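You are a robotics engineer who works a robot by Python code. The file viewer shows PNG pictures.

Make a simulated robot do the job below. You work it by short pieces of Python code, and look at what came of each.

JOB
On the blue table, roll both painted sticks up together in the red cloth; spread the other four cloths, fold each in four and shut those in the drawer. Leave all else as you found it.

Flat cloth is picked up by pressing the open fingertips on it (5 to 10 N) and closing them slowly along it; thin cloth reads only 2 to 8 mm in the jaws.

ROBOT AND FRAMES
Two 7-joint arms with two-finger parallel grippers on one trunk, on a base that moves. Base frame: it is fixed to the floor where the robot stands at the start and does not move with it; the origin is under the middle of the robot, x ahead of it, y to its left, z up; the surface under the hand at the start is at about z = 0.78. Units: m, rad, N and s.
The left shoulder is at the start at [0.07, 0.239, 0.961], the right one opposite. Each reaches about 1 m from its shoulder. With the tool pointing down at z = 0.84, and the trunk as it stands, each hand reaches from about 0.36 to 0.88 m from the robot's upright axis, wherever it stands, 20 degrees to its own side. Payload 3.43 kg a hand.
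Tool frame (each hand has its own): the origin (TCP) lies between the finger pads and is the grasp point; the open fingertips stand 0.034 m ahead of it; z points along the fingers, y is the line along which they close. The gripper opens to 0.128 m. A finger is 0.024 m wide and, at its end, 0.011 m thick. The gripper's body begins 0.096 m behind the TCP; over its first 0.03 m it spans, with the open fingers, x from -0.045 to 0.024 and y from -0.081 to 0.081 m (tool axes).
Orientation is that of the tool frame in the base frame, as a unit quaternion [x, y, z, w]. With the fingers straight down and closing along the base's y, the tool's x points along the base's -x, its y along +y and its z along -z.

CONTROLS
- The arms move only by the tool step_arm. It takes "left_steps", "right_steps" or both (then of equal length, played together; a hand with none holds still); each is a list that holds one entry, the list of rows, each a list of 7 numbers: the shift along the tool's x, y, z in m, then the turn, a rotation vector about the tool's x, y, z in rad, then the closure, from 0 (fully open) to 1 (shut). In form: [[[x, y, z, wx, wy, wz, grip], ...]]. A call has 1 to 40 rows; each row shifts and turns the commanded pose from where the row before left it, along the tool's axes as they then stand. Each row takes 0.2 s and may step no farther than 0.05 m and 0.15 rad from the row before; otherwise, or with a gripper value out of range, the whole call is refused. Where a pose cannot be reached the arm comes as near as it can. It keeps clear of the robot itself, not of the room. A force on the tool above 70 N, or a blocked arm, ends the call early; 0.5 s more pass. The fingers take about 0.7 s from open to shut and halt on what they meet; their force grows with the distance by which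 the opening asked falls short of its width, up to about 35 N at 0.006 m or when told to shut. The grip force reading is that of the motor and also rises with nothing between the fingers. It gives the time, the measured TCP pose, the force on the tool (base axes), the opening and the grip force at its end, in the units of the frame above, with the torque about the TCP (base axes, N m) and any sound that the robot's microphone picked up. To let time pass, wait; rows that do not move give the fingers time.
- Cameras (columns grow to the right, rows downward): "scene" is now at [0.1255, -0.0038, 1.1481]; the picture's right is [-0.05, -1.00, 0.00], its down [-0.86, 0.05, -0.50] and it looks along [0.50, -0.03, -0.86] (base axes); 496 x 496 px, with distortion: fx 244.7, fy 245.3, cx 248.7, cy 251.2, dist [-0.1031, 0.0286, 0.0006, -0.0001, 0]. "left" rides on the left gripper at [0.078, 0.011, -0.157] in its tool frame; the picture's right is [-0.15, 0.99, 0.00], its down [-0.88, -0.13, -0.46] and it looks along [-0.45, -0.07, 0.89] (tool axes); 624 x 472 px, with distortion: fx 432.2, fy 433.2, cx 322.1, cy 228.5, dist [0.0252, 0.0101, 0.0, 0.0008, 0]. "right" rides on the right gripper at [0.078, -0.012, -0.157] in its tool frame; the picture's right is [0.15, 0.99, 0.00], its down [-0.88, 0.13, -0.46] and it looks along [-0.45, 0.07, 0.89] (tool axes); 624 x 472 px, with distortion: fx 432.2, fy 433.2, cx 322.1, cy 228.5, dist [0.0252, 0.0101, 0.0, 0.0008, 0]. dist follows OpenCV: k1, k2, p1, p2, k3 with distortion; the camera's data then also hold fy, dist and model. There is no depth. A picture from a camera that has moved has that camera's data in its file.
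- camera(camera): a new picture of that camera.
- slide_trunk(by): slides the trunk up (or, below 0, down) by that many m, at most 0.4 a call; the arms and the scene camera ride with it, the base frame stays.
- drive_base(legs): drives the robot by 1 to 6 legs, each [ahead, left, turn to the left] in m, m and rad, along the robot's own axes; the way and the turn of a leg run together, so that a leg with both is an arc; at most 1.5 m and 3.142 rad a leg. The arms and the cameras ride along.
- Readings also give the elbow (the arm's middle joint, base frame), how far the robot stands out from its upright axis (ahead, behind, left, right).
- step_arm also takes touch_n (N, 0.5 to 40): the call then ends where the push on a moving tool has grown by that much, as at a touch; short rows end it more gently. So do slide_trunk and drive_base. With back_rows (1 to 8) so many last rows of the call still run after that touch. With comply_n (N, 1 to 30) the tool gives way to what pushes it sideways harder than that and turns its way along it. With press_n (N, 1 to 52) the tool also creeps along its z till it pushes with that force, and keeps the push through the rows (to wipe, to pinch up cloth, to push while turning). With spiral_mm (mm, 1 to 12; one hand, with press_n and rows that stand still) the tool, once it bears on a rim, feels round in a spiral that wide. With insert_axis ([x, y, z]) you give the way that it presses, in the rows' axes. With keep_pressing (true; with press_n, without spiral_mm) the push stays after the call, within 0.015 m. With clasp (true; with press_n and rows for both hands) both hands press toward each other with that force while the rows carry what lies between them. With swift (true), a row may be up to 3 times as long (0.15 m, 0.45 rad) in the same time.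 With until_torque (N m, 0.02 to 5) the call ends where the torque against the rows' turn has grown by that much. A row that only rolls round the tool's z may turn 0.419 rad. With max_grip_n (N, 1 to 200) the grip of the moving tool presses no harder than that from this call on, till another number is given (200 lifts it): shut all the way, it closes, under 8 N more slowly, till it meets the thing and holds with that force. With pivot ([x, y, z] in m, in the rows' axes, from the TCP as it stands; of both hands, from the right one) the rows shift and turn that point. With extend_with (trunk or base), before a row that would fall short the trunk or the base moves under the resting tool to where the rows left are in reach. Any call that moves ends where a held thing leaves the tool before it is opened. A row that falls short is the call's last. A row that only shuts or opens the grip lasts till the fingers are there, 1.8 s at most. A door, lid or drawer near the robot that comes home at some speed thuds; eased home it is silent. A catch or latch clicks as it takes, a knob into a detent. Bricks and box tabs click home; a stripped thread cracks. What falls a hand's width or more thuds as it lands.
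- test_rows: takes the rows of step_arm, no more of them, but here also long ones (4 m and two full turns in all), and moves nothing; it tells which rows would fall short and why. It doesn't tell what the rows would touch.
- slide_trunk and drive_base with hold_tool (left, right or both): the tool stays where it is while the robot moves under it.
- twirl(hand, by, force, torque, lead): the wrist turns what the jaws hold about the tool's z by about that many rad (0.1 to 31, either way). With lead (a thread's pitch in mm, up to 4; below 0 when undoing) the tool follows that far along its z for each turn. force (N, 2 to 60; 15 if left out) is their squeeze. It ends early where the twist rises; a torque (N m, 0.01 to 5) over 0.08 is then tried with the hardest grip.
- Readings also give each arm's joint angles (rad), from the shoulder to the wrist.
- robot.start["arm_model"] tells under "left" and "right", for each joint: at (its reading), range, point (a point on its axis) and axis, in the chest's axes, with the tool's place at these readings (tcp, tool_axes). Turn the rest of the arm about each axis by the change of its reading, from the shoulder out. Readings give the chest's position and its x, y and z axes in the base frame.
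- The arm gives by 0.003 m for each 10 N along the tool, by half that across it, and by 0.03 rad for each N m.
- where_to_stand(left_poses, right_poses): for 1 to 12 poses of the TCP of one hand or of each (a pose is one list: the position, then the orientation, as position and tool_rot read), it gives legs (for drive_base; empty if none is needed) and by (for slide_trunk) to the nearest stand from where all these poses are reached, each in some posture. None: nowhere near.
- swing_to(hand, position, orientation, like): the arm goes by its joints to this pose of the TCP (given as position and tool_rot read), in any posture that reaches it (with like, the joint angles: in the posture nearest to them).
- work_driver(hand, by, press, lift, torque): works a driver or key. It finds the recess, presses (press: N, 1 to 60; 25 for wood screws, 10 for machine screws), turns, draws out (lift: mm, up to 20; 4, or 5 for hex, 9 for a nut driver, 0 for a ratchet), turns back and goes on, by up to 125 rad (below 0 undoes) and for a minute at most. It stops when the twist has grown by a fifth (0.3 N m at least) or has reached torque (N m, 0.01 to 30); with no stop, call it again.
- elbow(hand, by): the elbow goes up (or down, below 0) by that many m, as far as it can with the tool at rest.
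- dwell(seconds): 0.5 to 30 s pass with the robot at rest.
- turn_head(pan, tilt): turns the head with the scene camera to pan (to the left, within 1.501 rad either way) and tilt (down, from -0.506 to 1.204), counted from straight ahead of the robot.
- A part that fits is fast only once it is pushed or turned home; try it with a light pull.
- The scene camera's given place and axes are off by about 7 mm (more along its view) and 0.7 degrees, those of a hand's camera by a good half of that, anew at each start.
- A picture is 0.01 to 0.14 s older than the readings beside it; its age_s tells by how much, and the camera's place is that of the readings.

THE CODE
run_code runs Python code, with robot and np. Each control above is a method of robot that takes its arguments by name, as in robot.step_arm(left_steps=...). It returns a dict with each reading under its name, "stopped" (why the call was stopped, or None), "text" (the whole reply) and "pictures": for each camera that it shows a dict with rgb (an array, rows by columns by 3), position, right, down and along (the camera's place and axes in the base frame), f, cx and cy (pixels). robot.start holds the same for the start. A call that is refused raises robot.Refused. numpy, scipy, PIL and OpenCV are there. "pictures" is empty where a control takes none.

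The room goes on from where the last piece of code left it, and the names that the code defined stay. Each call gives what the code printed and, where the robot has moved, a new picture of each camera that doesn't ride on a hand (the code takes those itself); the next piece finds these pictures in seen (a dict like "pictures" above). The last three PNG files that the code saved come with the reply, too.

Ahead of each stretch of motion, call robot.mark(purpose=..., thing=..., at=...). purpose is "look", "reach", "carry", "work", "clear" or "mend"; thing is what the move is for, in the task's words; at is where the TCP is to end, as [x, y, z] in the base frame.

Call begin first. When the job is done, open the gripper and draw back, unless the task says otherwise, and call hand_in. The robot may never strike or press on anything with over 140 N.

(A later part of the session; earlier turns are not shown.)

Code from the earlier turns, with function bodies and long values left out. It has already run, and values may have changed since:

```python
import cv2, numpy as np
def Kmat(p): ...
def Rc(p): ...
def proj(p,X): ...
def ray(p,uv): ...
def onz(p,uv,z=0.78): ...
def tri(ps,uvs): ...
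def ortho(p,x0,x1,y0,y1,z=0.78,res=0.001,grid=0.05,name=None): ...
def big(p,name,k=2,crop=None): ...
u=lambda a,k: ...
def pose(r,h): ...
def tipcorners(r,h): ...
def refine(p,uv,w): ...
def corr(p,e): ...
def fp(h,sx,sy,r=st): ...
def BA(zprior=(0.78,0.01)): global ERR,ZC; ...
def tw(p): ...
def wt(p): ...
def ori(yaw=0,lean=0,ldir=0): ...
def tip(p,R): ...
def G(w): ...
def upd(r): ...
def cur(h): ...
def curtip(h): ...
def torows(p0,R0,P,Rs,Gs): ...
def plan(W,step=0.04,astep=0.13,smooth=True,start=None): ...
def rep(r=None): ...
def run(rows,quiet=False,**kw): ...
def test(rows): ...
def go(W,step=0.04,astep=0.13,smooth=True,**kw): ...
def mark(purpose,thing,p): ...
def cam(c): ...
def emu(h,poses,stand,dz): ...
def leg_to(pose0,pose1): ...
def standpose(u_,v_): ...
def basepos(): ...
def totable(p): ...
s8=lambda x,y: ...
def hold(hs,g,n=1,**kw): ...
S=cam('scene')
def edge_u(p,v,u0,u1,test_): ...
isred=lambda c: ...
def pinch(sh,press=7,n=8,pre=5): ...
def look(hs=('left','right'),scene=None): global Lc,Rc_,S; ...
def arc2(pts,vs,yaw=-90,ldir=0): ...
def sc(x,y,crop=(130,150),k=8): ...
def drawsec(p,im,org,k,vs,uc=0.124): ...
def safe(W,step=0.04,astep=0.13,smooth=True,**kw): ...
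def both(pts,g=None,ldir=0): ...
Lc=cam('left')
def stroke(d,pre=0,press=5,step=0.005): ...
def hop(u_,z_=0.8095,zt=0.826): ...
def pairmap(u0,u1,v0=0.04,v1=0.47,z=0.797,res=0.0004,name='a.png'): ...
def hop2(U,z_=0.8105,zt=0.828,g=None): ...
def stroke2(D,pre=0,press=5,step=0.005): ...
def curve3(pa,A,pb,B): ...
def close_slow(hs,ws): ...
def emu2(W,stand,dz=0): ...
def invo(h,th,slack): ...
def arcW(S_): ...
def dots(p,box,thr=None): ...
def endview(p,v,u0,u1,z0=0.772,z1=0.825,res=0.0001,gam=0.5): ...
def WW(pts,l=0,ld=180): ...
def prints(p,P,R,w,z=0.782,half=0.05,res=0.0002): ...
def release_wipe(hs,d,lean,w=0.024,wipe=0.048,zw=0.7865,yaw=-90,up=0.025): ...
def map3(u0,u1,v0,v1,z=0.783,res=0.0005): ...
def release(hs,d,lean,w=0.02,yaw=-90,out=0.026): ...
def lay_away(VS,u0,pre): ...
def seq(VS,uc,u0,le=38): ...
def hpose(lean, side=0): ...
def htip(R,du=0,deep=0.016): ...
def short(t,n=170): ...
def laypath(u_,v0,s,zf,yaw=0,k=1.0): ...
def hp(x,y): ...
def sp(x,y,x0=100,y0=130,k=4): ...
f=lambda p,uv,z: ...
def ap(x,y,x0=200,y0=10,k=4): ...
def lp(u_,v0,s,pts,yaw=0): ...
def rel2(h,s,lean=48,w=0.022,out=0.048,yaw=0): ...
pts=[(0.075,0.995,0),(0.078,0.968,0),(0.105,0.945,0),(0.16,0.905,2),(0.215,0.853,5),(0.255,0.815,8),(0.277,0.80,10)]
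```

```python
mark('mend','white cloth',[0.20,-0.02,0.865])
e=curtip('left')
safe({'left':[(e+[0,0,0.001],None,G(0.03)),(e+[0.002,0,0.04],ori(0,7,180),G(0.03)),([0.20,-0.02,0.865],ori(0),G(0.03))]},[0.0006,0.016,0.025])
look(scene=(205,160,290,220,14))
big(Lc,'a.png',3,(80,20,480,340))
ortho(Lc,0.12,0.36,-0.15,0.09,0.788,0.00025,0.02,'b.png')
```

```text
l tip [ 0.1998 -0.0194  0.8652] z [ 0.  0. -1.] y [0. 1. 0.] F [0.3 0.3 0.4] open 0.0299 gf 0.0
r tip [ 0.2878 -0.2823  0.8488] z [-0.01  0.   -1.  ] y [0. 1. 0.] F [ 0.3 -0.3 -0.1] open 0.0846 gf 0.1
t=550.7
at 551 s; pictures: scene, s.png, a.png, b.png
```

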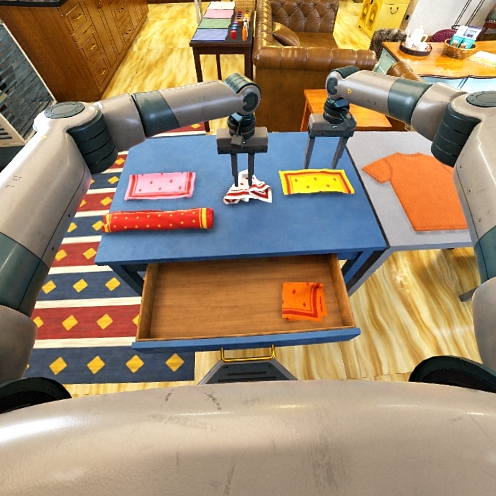

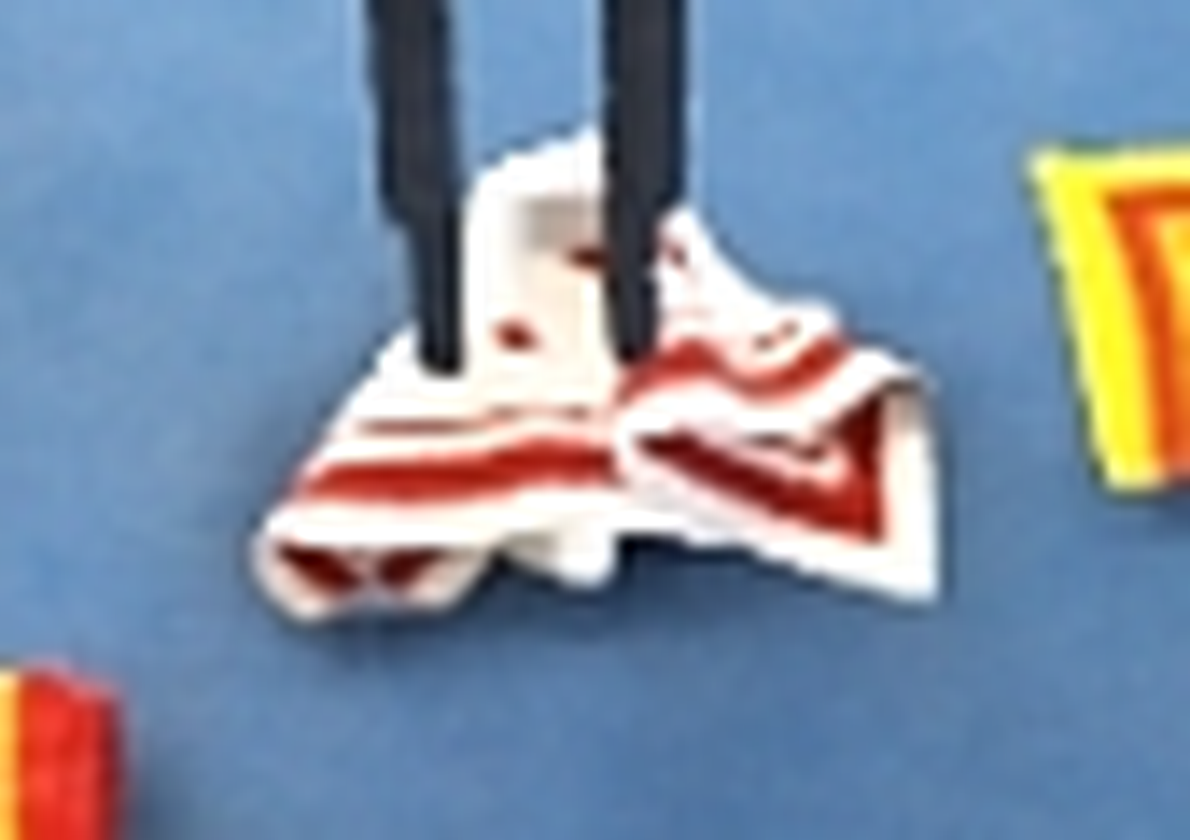

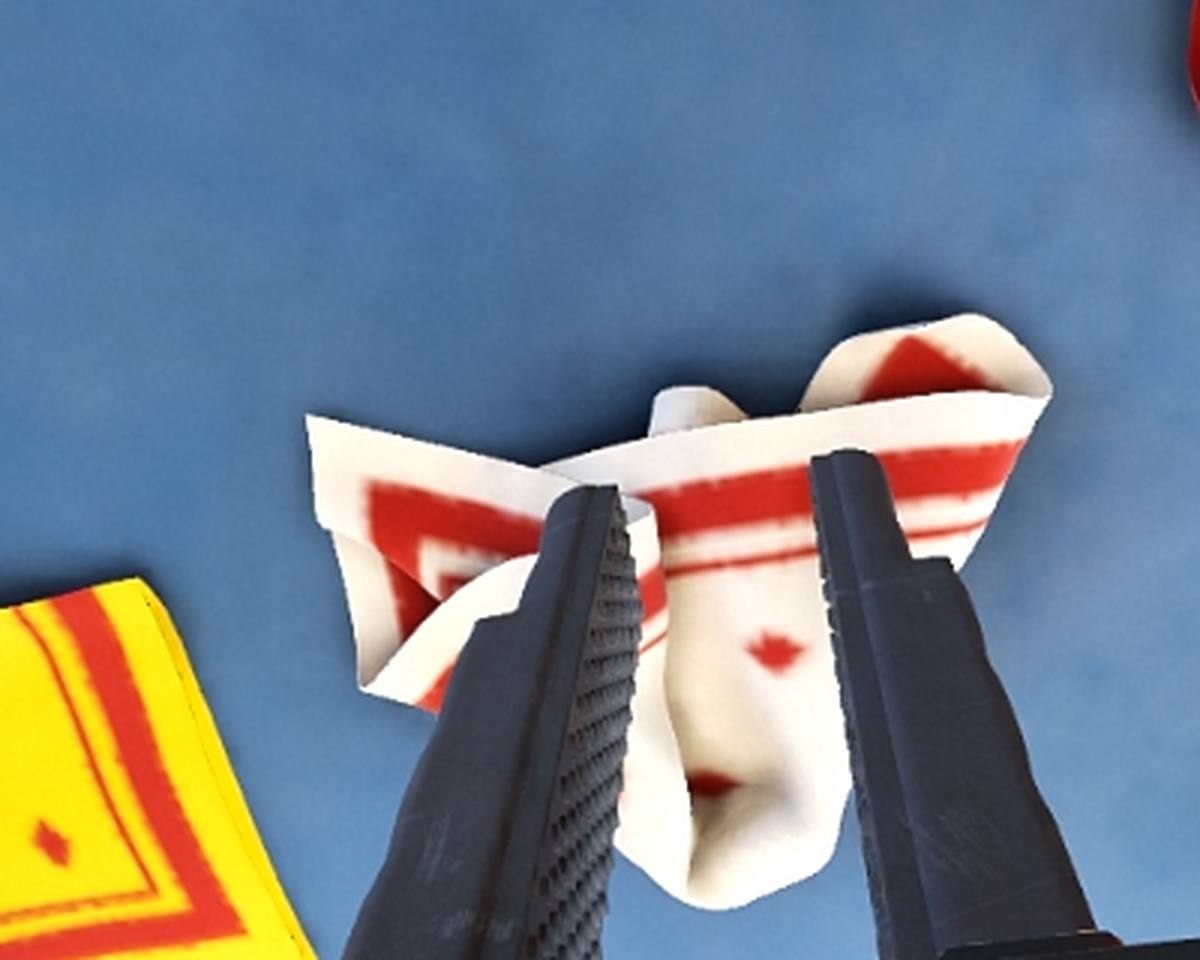

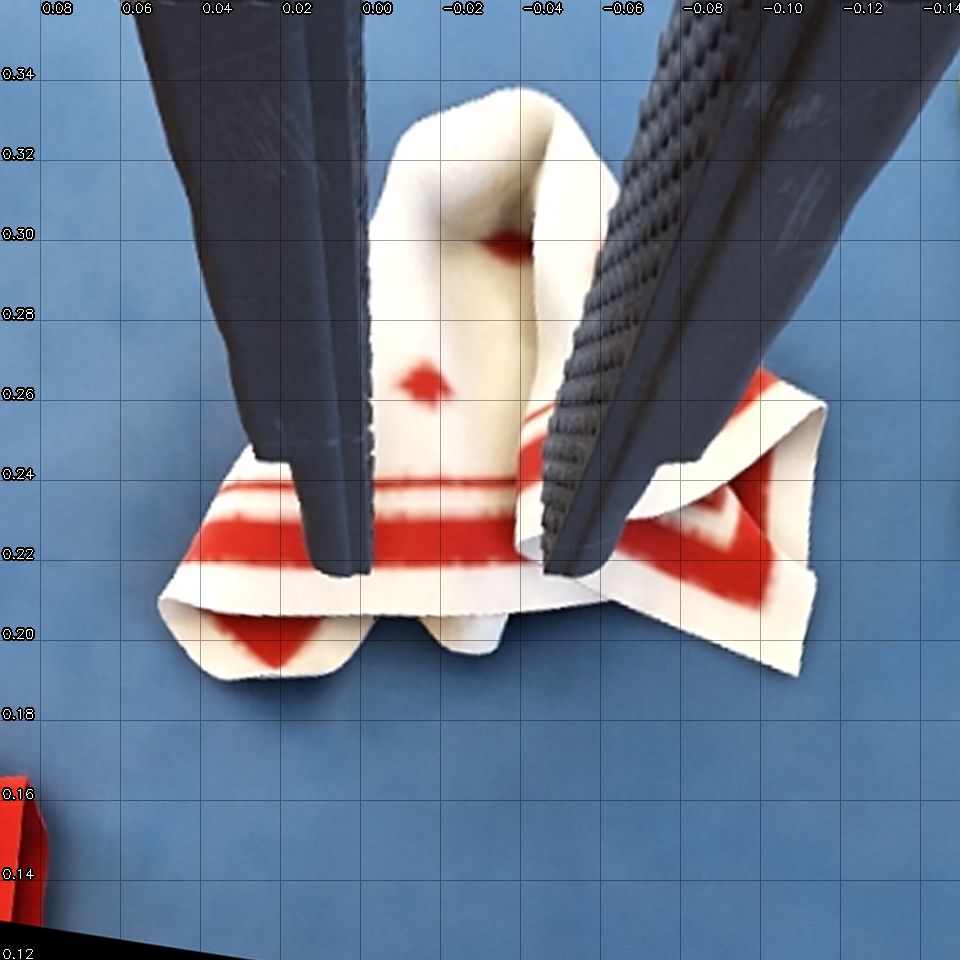

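```python
A_=lambda x,y:ap(x,y,80,20,3);S_=lambda x,y:sp(x,y,205,160,14)
for nm,a,b in [('A tip',(307,415),(935,600)),('A red',(372,480),(882,540)),('hem bend',(358,687),(930,385)),('loop L',(1052,392),(252,545)),('D red tip',(912,337),(370,592)),('D left',(972,313),(305,620)),('bump',(680,388),(585,585)),('hem loop',(655,510),(615,440))]:
    X,res=tri([Lc,S],[A_(*a),S_(*b)]);print(nm,np.round(X,4),np.round(res,4))
Lw0=Lc
big(Lc,'a.png',8,(170,140,310,270));big(Lc,'b.png',8,(290,110,440,190))
```

```text
A tip [ 0.1938 -0.1132  0.7788] [0.0006 0.0006]
A red [ 0.2092 -0.1014  0.7837] [0.0006 0.0006]
hem bend [ 0.2603 -0.1186  0.7844] [0.0003 0.0003]
loop L [0.2083 0.0498 0.792 ] [0.0001 0.0001]
D red tip [0.1924 0.0217 0.7913] [0.0003 0.0003]
D left [0.1917 0.0367 0.7828] [0.0013 0.0013]
bump [ 0.198  -0.029   0.7845] [0.0003 0.0003]
hem loop [ 0.2122 -0.0362  0.818 ] [0.0011 0.0011]
at 551 s; pictures: a.png, b.png
```

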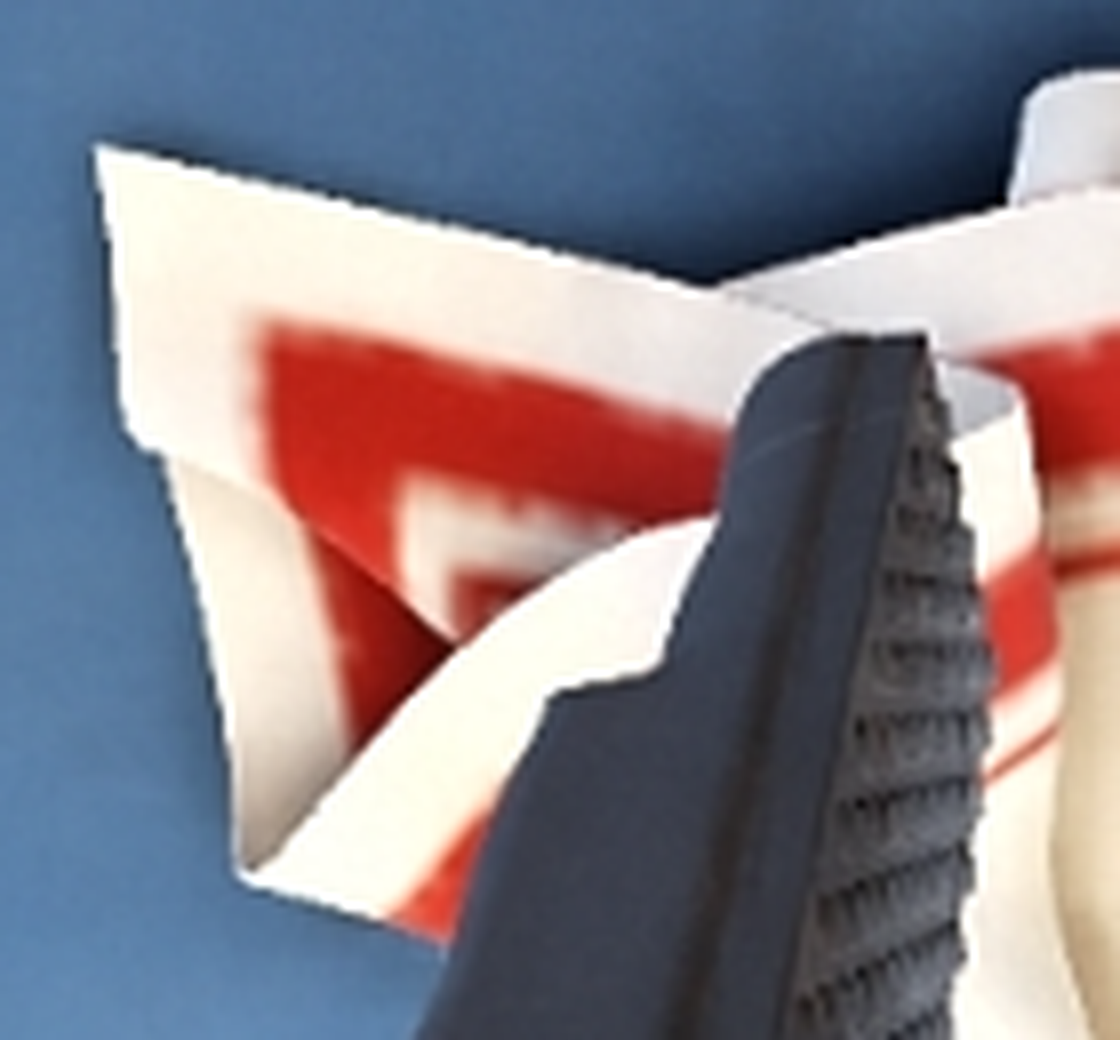

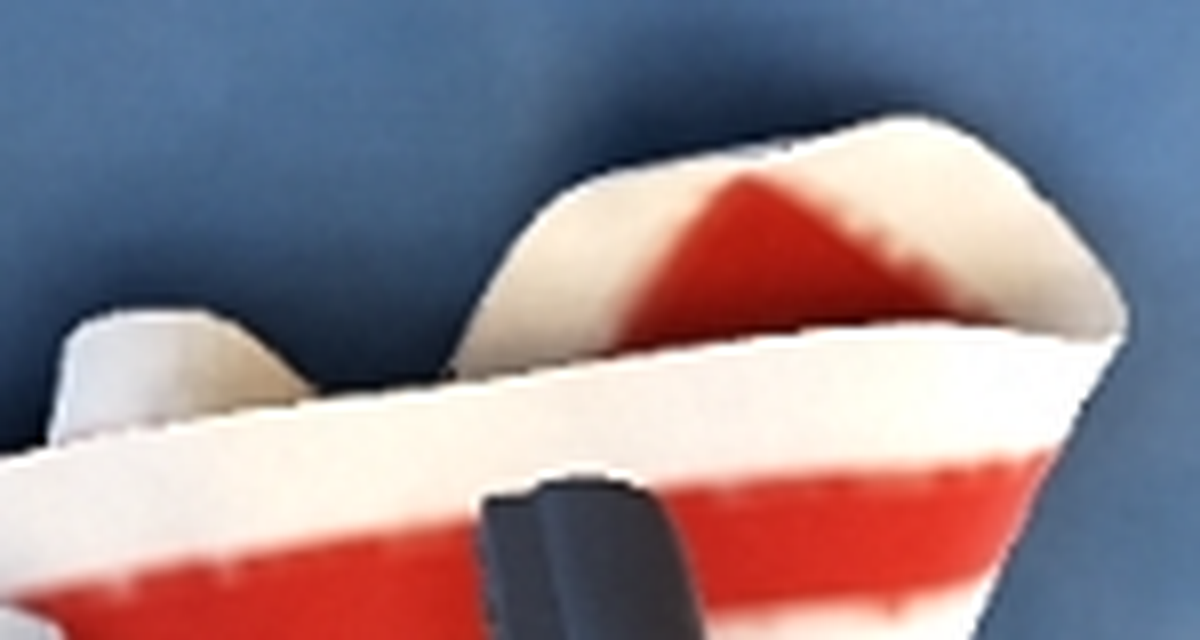

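```python
mark('mend','white cloth',[0.18,0.021,0.815])
safe({'left':[([0.187,0.008,0.845],ori(-55),G(0.03)),([0.176,0.021,0.818],ori(-90),G(0.03))]},0.02,0.15)
look(scene=(205,160,290,220,14))
big(Lc,'a.png',5,(220,60,460,300))
```

```text
l tip [0.1759 0.0208 0.8173] z [-0.01  0.   -1.  ] y [ 1.    0.   -0.01] F [-0.1 -0.4  0.3] open 0.0299 gf 0.1
r tip [ 0.2878 -0.2821  0.849 ] z [-0.01  0.   -1.  ] y [0. 1. 0.] F [-0.  -0.1  0.4] open 0.0846 gf 0.1
t=553.7
at 554 s; pictures: scene, h.png, s.png, a.png
```

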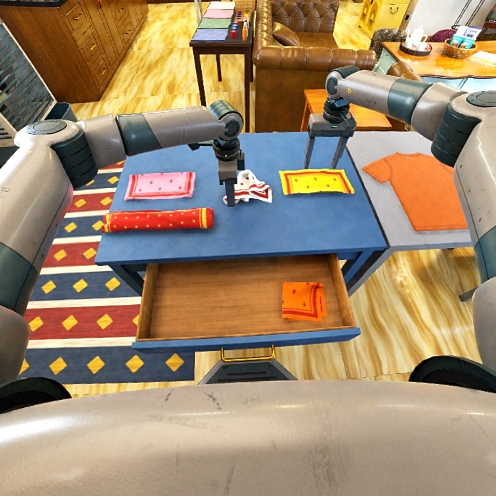

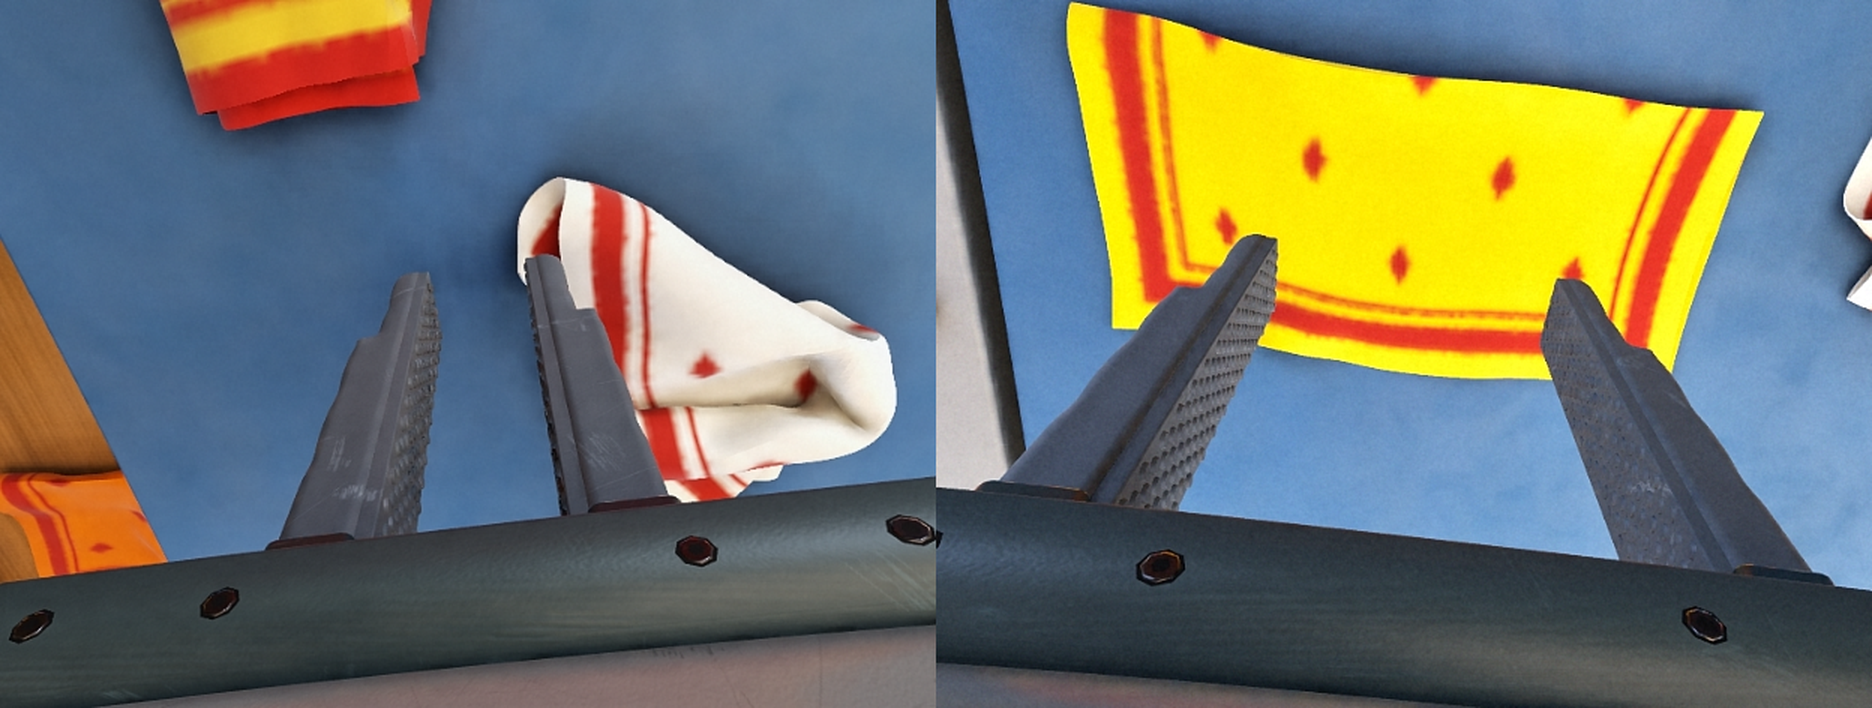

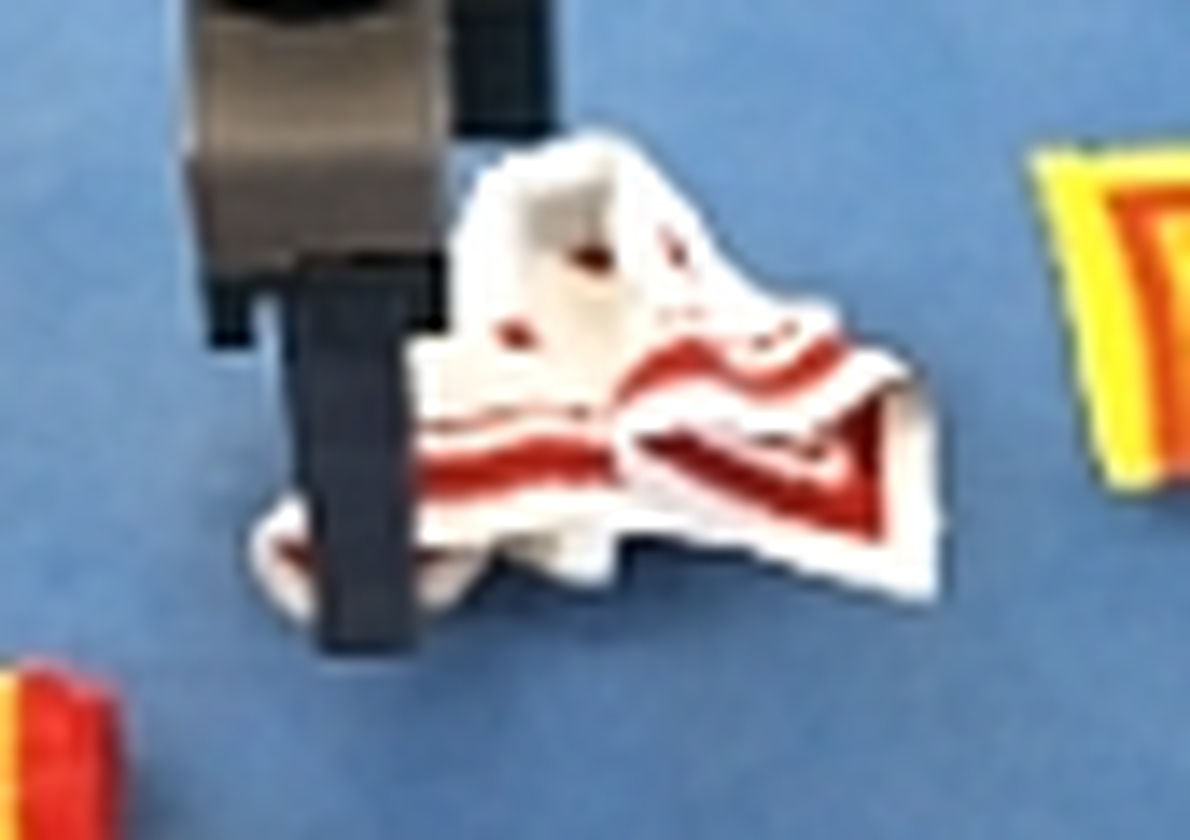

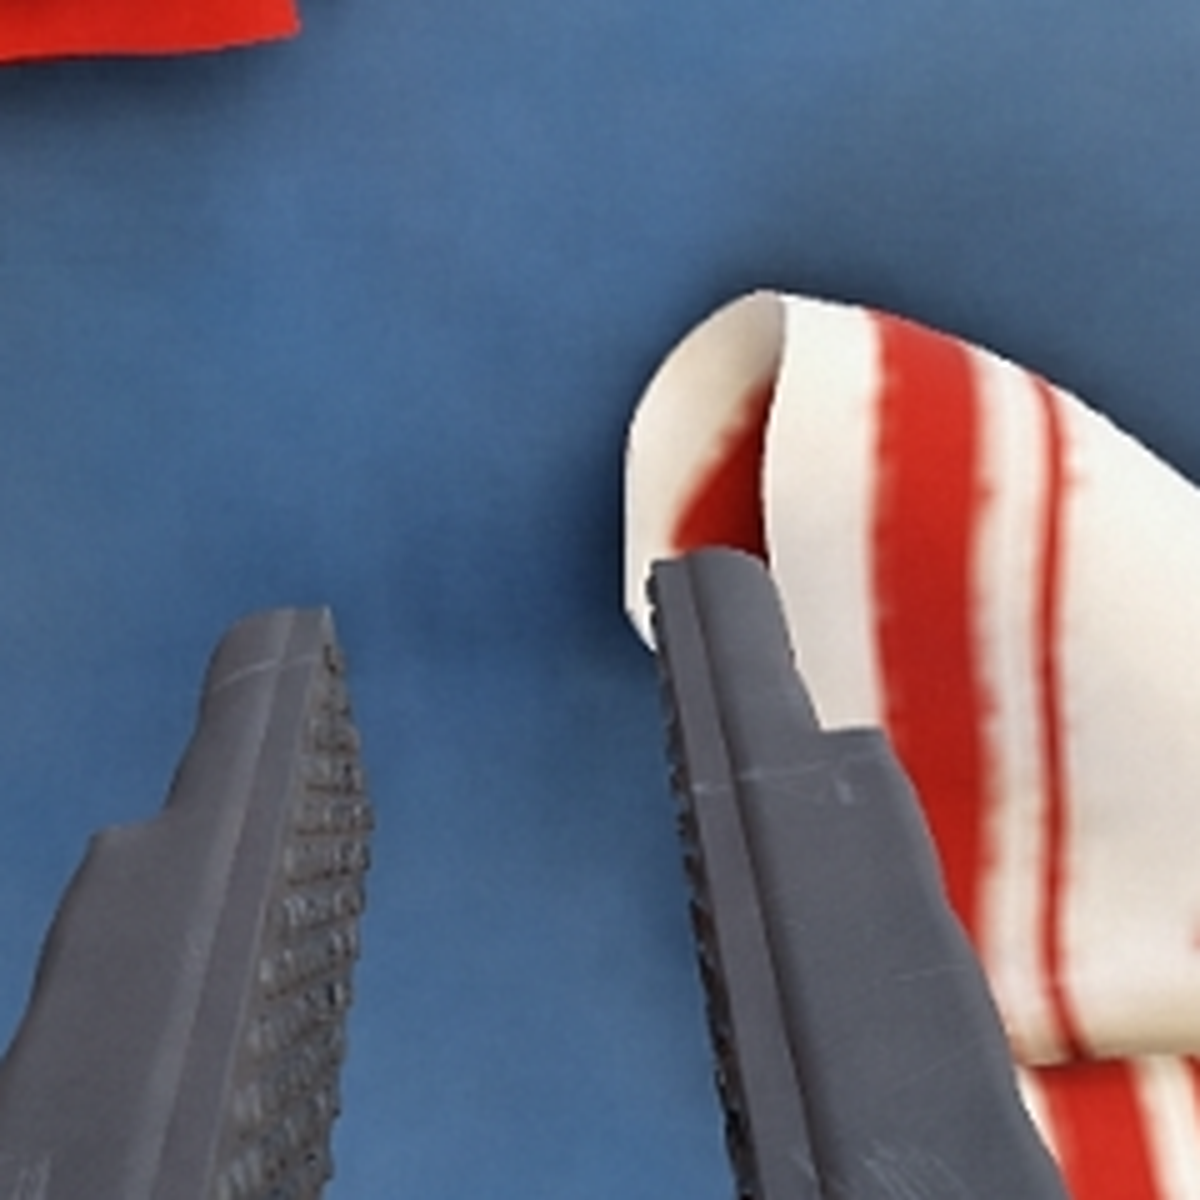

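```python
B_=lambda x,y:ap(x,y,220,60,5)
for z in (0.785,0.79,0.795,0.80,0.805):
    print(z,'edge now',[f(Lc,B_(*q),z)[:2] for q in [(762,470),(768,555)]],'before',[f(Lw0,A_(*q),z)[:2] for q in [(940,395),(880,402)]])
for z in (0.785,0.79,0.795):
    print(z,'rim now',[f(Lc,B_(*q),z)[:2] for q in [(627,470),(626,600)]],'before',[f(Lw0,A_(*q),z)[:2] for q in [(940,320),(860,333)]])
```

```text
0.785 edge now [array([0.2051, 0.0294]), array([0.2048, 0.0197])] before [array([0.2077, 0.0271]), array([0.2073, 0.014 ])]
0.79 edge now [array([0.2048, 0.031 ]), array([0.2045, 0.0216])] before [array([0.206 , 0.0265]), array([0.2057, 0.0136])]
0.795 edge now [array([0.2044, 0.0327]), array([0.2042, 0.0234])] before [array([0.2044, 0.0258]), array([0.204 , 0.0133])]
0.8 edge now [array([0.2041, 0.0343]), array([0.2039, 0.0252])] before [array([0.2027, 0.0252]), array([0.2024, 0.0129])]
0.805 edge now [array([0.2038, 0.0359]), array([0.2036, 0.0271])] before [array([0.2011, 0.0246]), array([0.2008, 0.0125])]
0.785 rim now [array([0.1907, 0.0315]), array([0.1888, 0.0168])] before [array([0.1914, 0.0282]), array([0.1916, 0.0112])]
0.79 rim now [array([0.1906, 0.0331]), array([0.1888, 0.0187])] before [array([0.19  , 0.0276]), array([0.1903, 0.0109])]
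0.795 rim now [array([0.1906, 0.0347]), array([0.1888, 0.0206])] before [array([0.1887, 0.0269]), array([0.1889, 0.0105])]
at 554 s; pictures: none, as the robot has not moved
```

```python
mark('mend','white cloth',[0.187,0.021,0.782])
safe({'left':[([0.186,0.021,0.80],ori(-90),None),([0.187,0.021,0.7855],ori(-90),None)]},[0.012,0.007])
pinch({'left':[0.005,0,0]},pre=3,n=7,press=6)
look(scene=(205,160,290,220,14))
big(Lc,'a.png',5,(220,60,460,300))
```

```text
l tip [0.1867 0.0208 0.7859] z [ 0.   -0.01 -1.  ] y [1. 0. 0.] F [ 0.1 -0.3  0.8] open 0.0299 gf 0.0
r tip [ 0.2878 -0.2821  0.849 ] z [-0.01  0.   -1.  ] y [0. 1. 0.] F [ 0.3 -0.3  0.2] open 0.0846 gf 0.1
t=555.7
  t=559.6 left joints allow a turn about the tool's z of: [2.443, -3.491]
l tip [0.1922 0.0204 0.7819] z [ 0.01 -0.   -1.  ] y [1.   0.   0.01] F [-1.2  0.1  6. ] open 0.0016 gf 35.2
r tip [ 0.2877 -0.282   0.8491] z [-0.01  0.   -1.  ] y [0. 1. 0.] F [ 0.3 -0.3  0.1] open 0.0846 gf 0.0
at 560 s; pictures: scene, h.png, s.png, a.png
```

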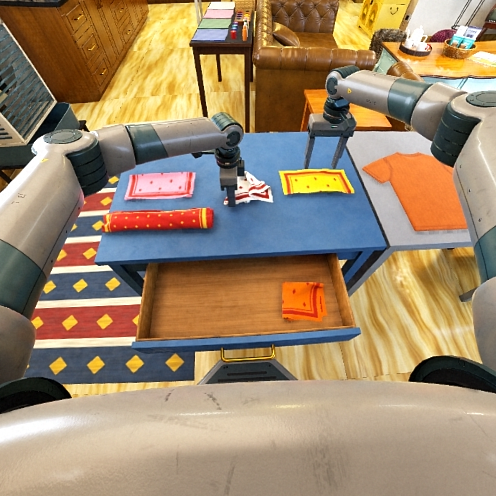

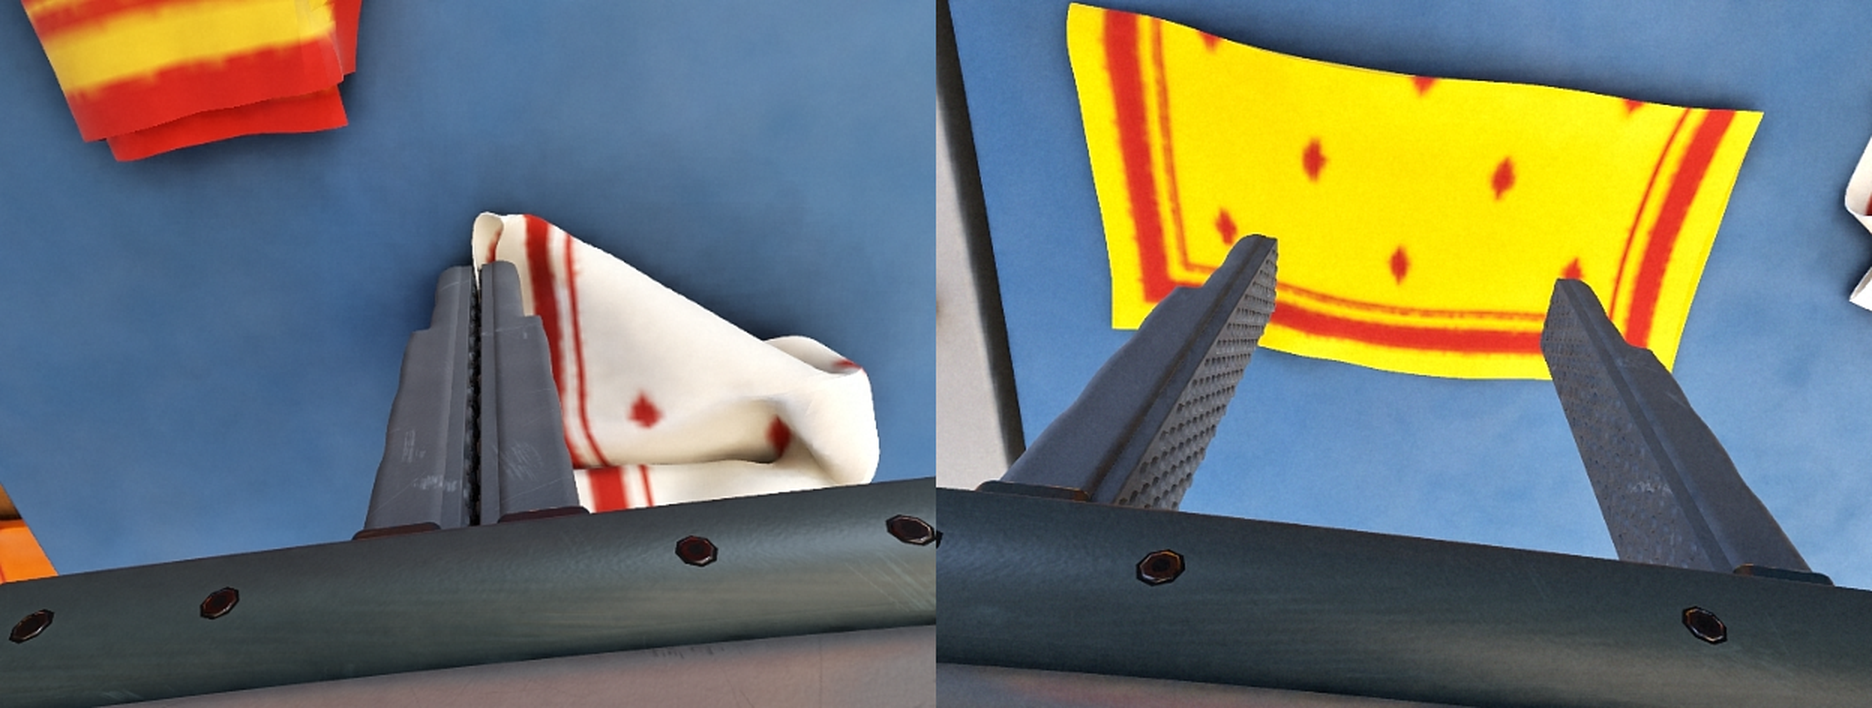

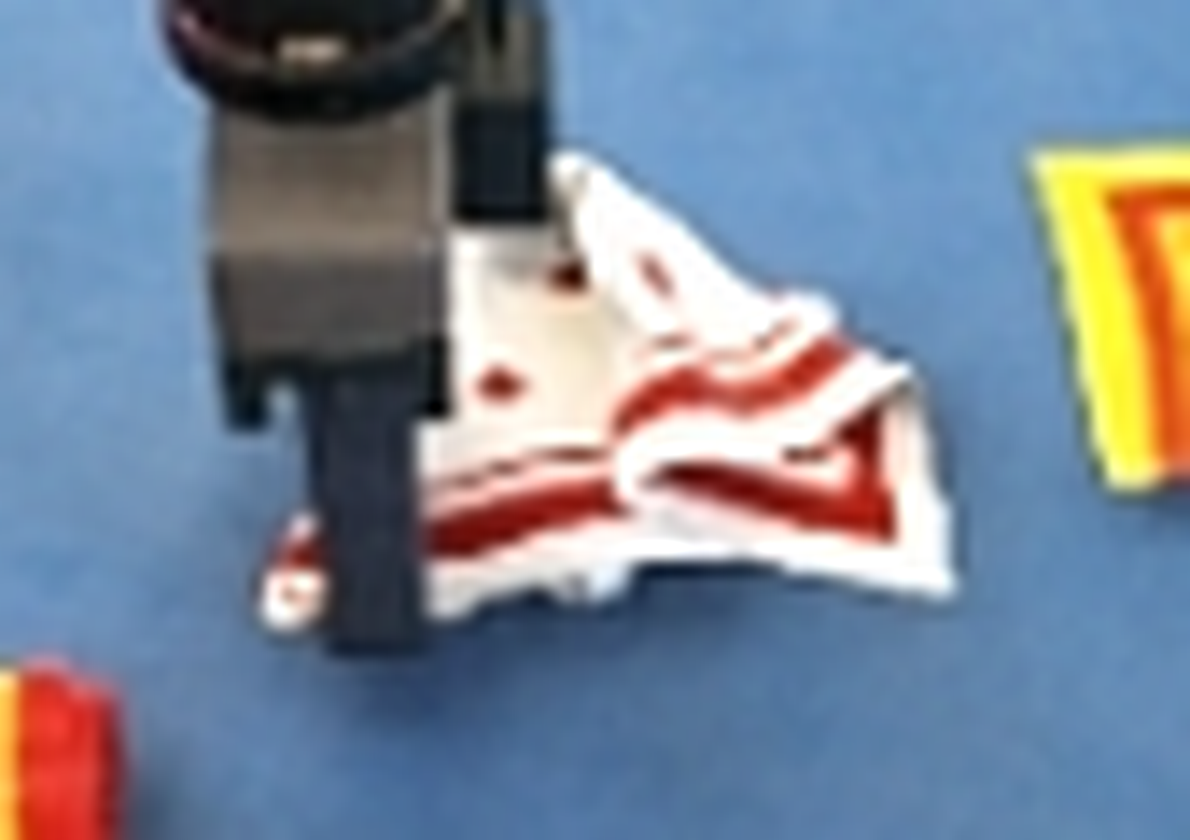

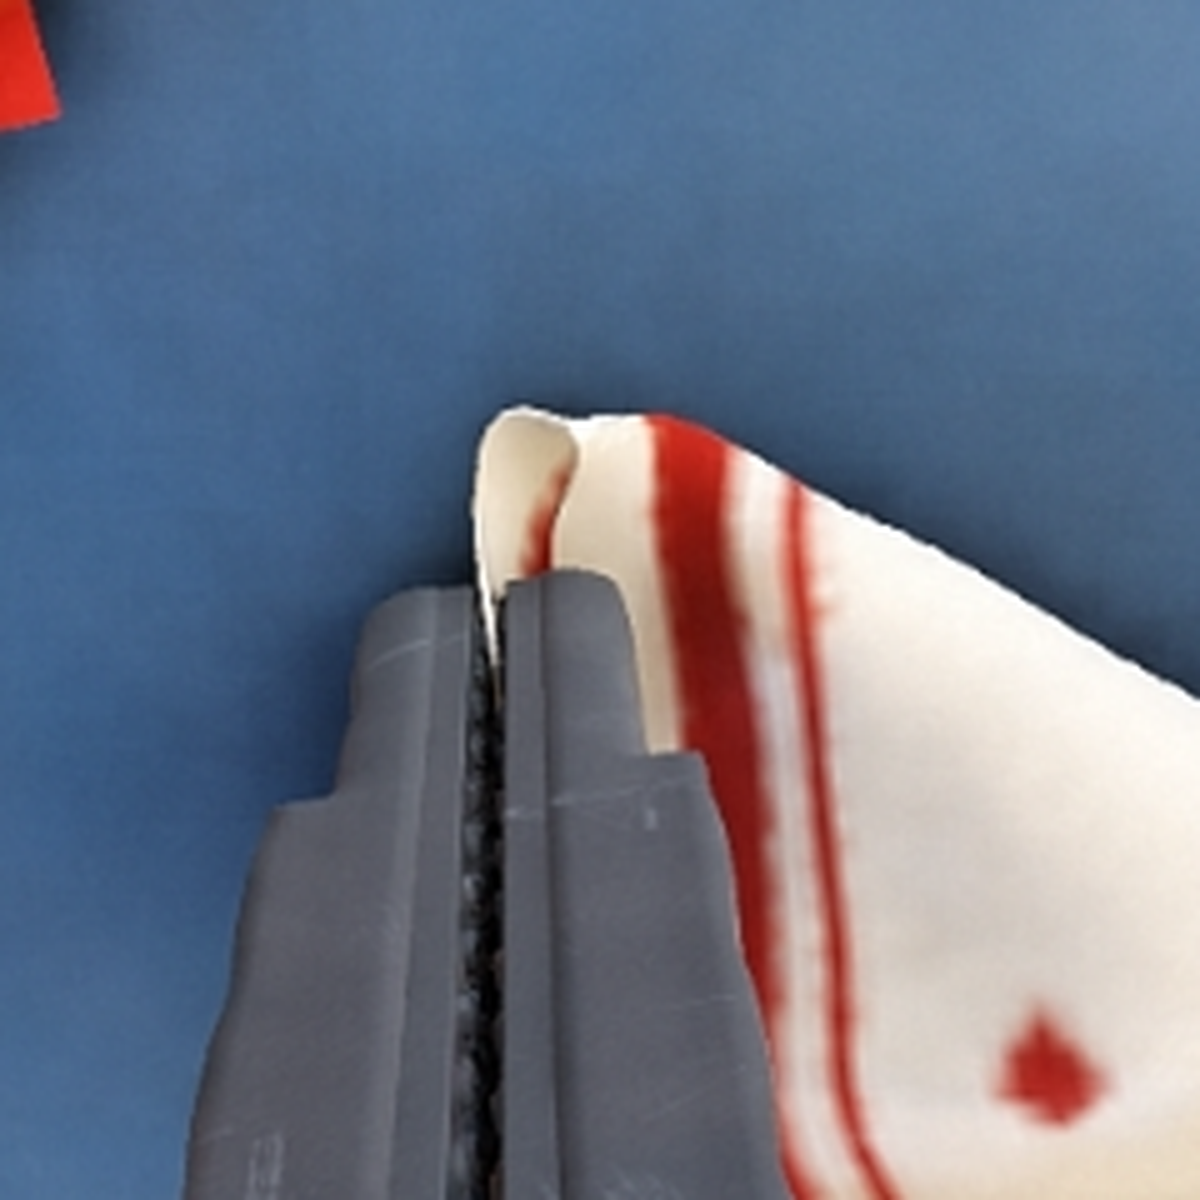

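```python
mark('mend','white cloth',[0.11,-0.16,1.13])
safe({'left':[([0.192,0.015,0.83],ori(-90),None),([0.185,-0.03,0.95],ori(-90),None),([0.15,-0.11,1.08],ori(-90),None),([0.12,-0.15,1.125],ori(-90),None),([0.11,-0.16,1.13],ori(-90),None)]},[0.016,0.03,0.035,0.025,0.01])
look(scene=(250,100,370,240,8))
```

```text
l tip [ 0.1107 -0.1599  1.1277] z [-0.01 -0.   -1.  ] y [ 1.   -0.01 -0.01] F [ 0.1 -0.1  0.3] open 0.0016 gf 34.6
r tip [ 0.2878 -0.2822  0.8489] z [-0.01  0.   -1.  ] y [0. 1. 0.] F [-0.1 -0.6  0.7] open 0.0846 gf 0.0
t=563.8
at 565 s; pictures: scene, h.png, s.png
```

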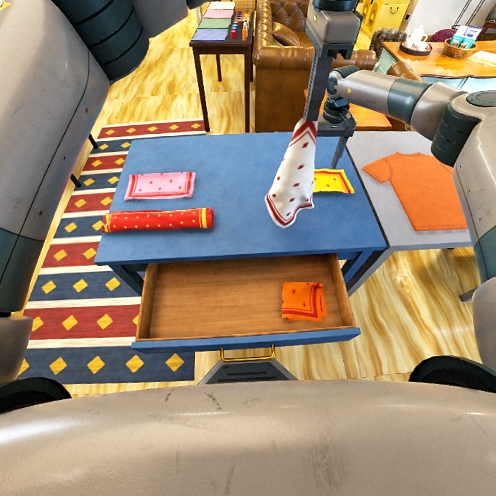

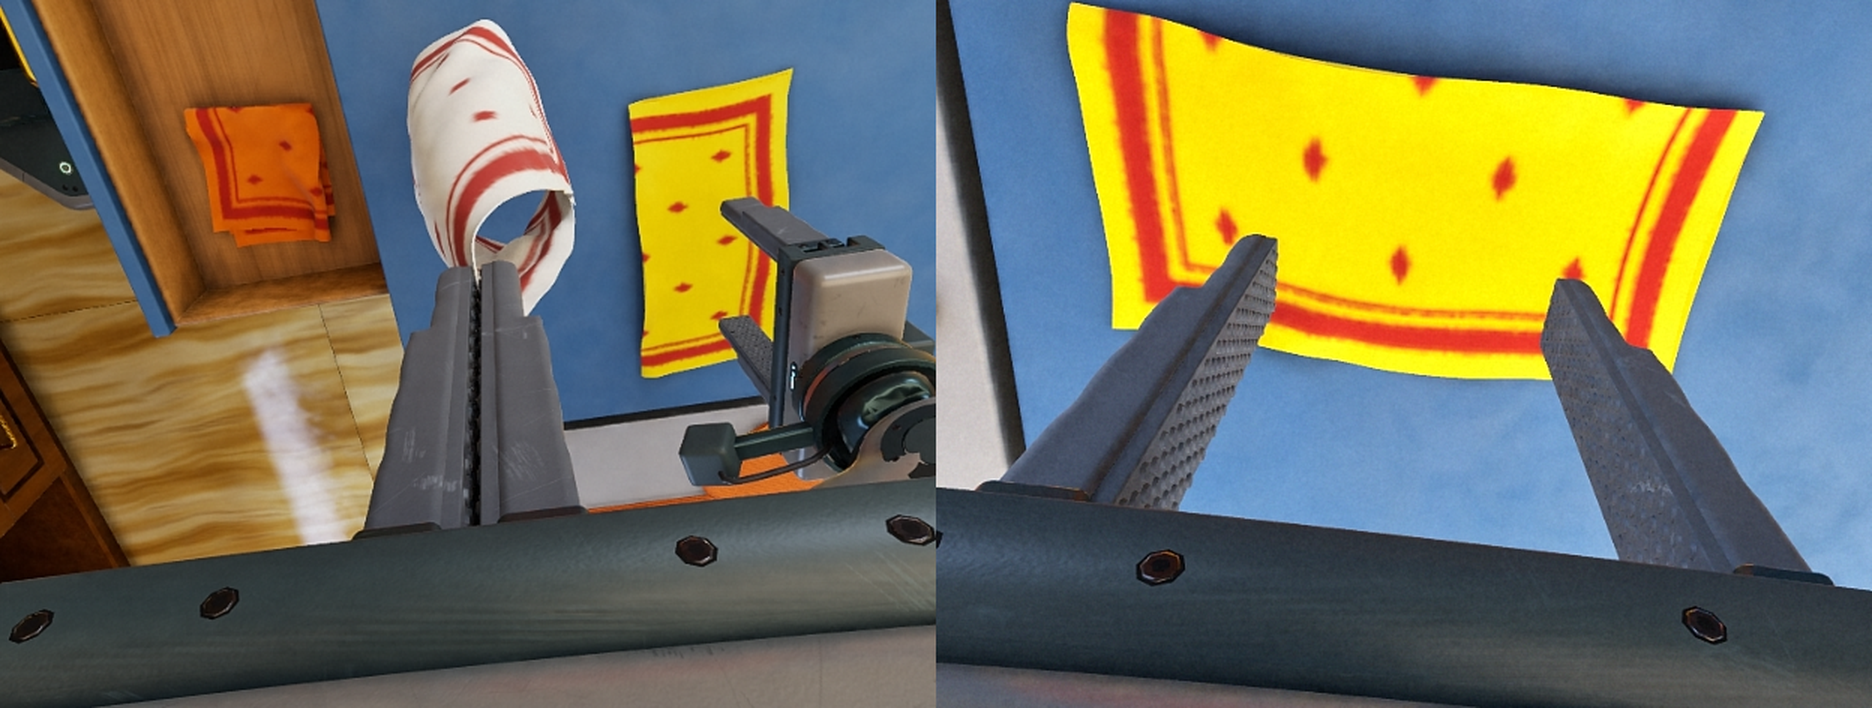

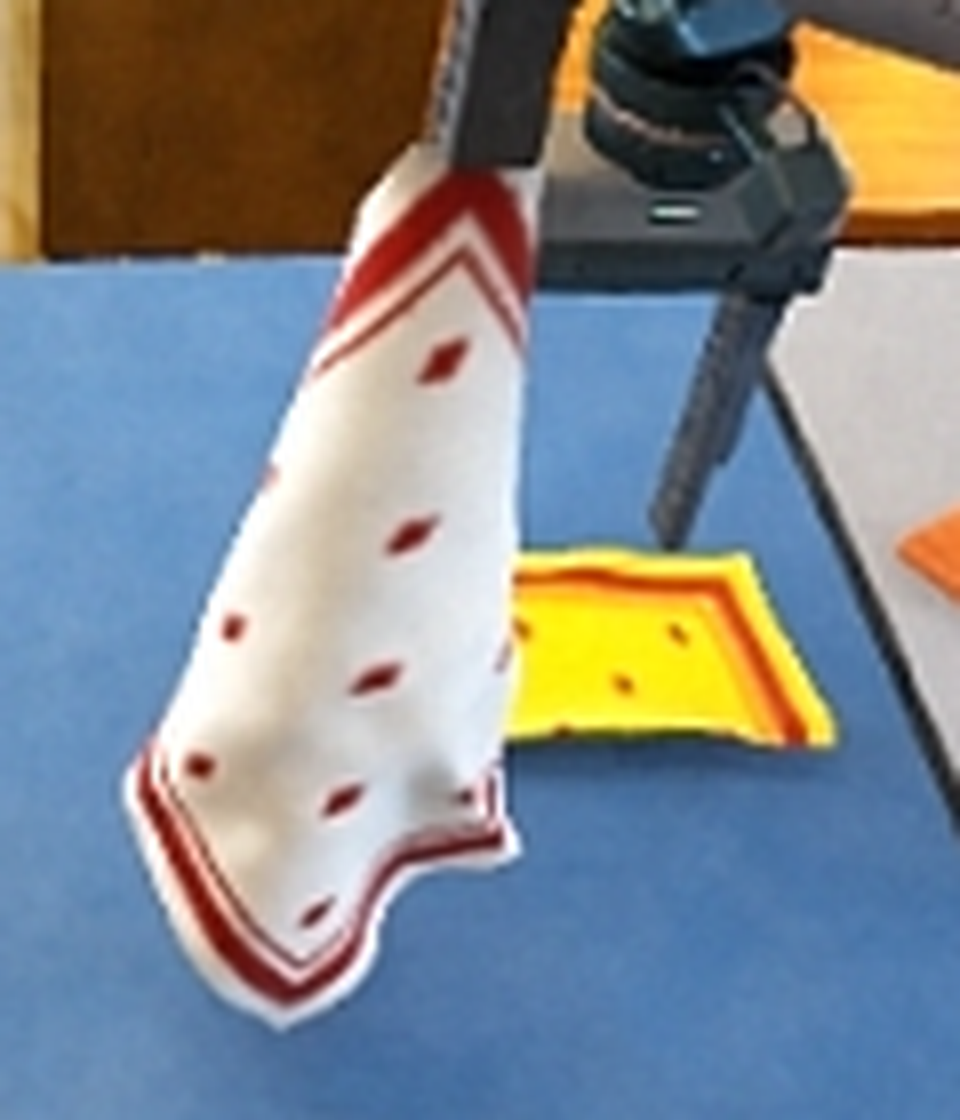

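```python
big(Lc,'a.png',6,(255,5,410,230))
for nm,a,b in [('B',(487,20),(281,1029)),('right pt',(480,250),(520,852))]:
    X,res=tri([Lc,S],[hp(*a),sp(*b,250,100,8)]);print(nm,np.round(X,4),np.round(res,4))
for z in (0.86,0.88,0.9,0.92):
    X=onz(S,sp(520,852,250,100,8),z)[0];print(z,np.round(X,3),np.round(np.array(proj(Lc,X)).ravel()*1.5),f(Lc,hp(573,195),z))
```

```text
B [ 0.1147 -0.1193  0.7489] [0.0337 0.0337]
right pt [ 0.0966 -0.2278  0.8669] [0.0043 0.0043]
0.86 [ 0.102 -0.226  0.86 ] [486. 238.] [ 0.168  -0.2043  0.86  ]
0.88 [ 0.085 -0.218  0.88 ] [460. 239.] [ 0.1662 -0.1988  0.88  ]
0.9 [ 0.067 -0.21   0.9  ] [432. 241.] [ 0.1643 -0.1934  0.9   ]
0.92 [ 0.05  -0.202  0.92 ] [401. 243.] [ 0.1624 -0.1879  0.92  ]
at 565 s; pictures: a.png
```

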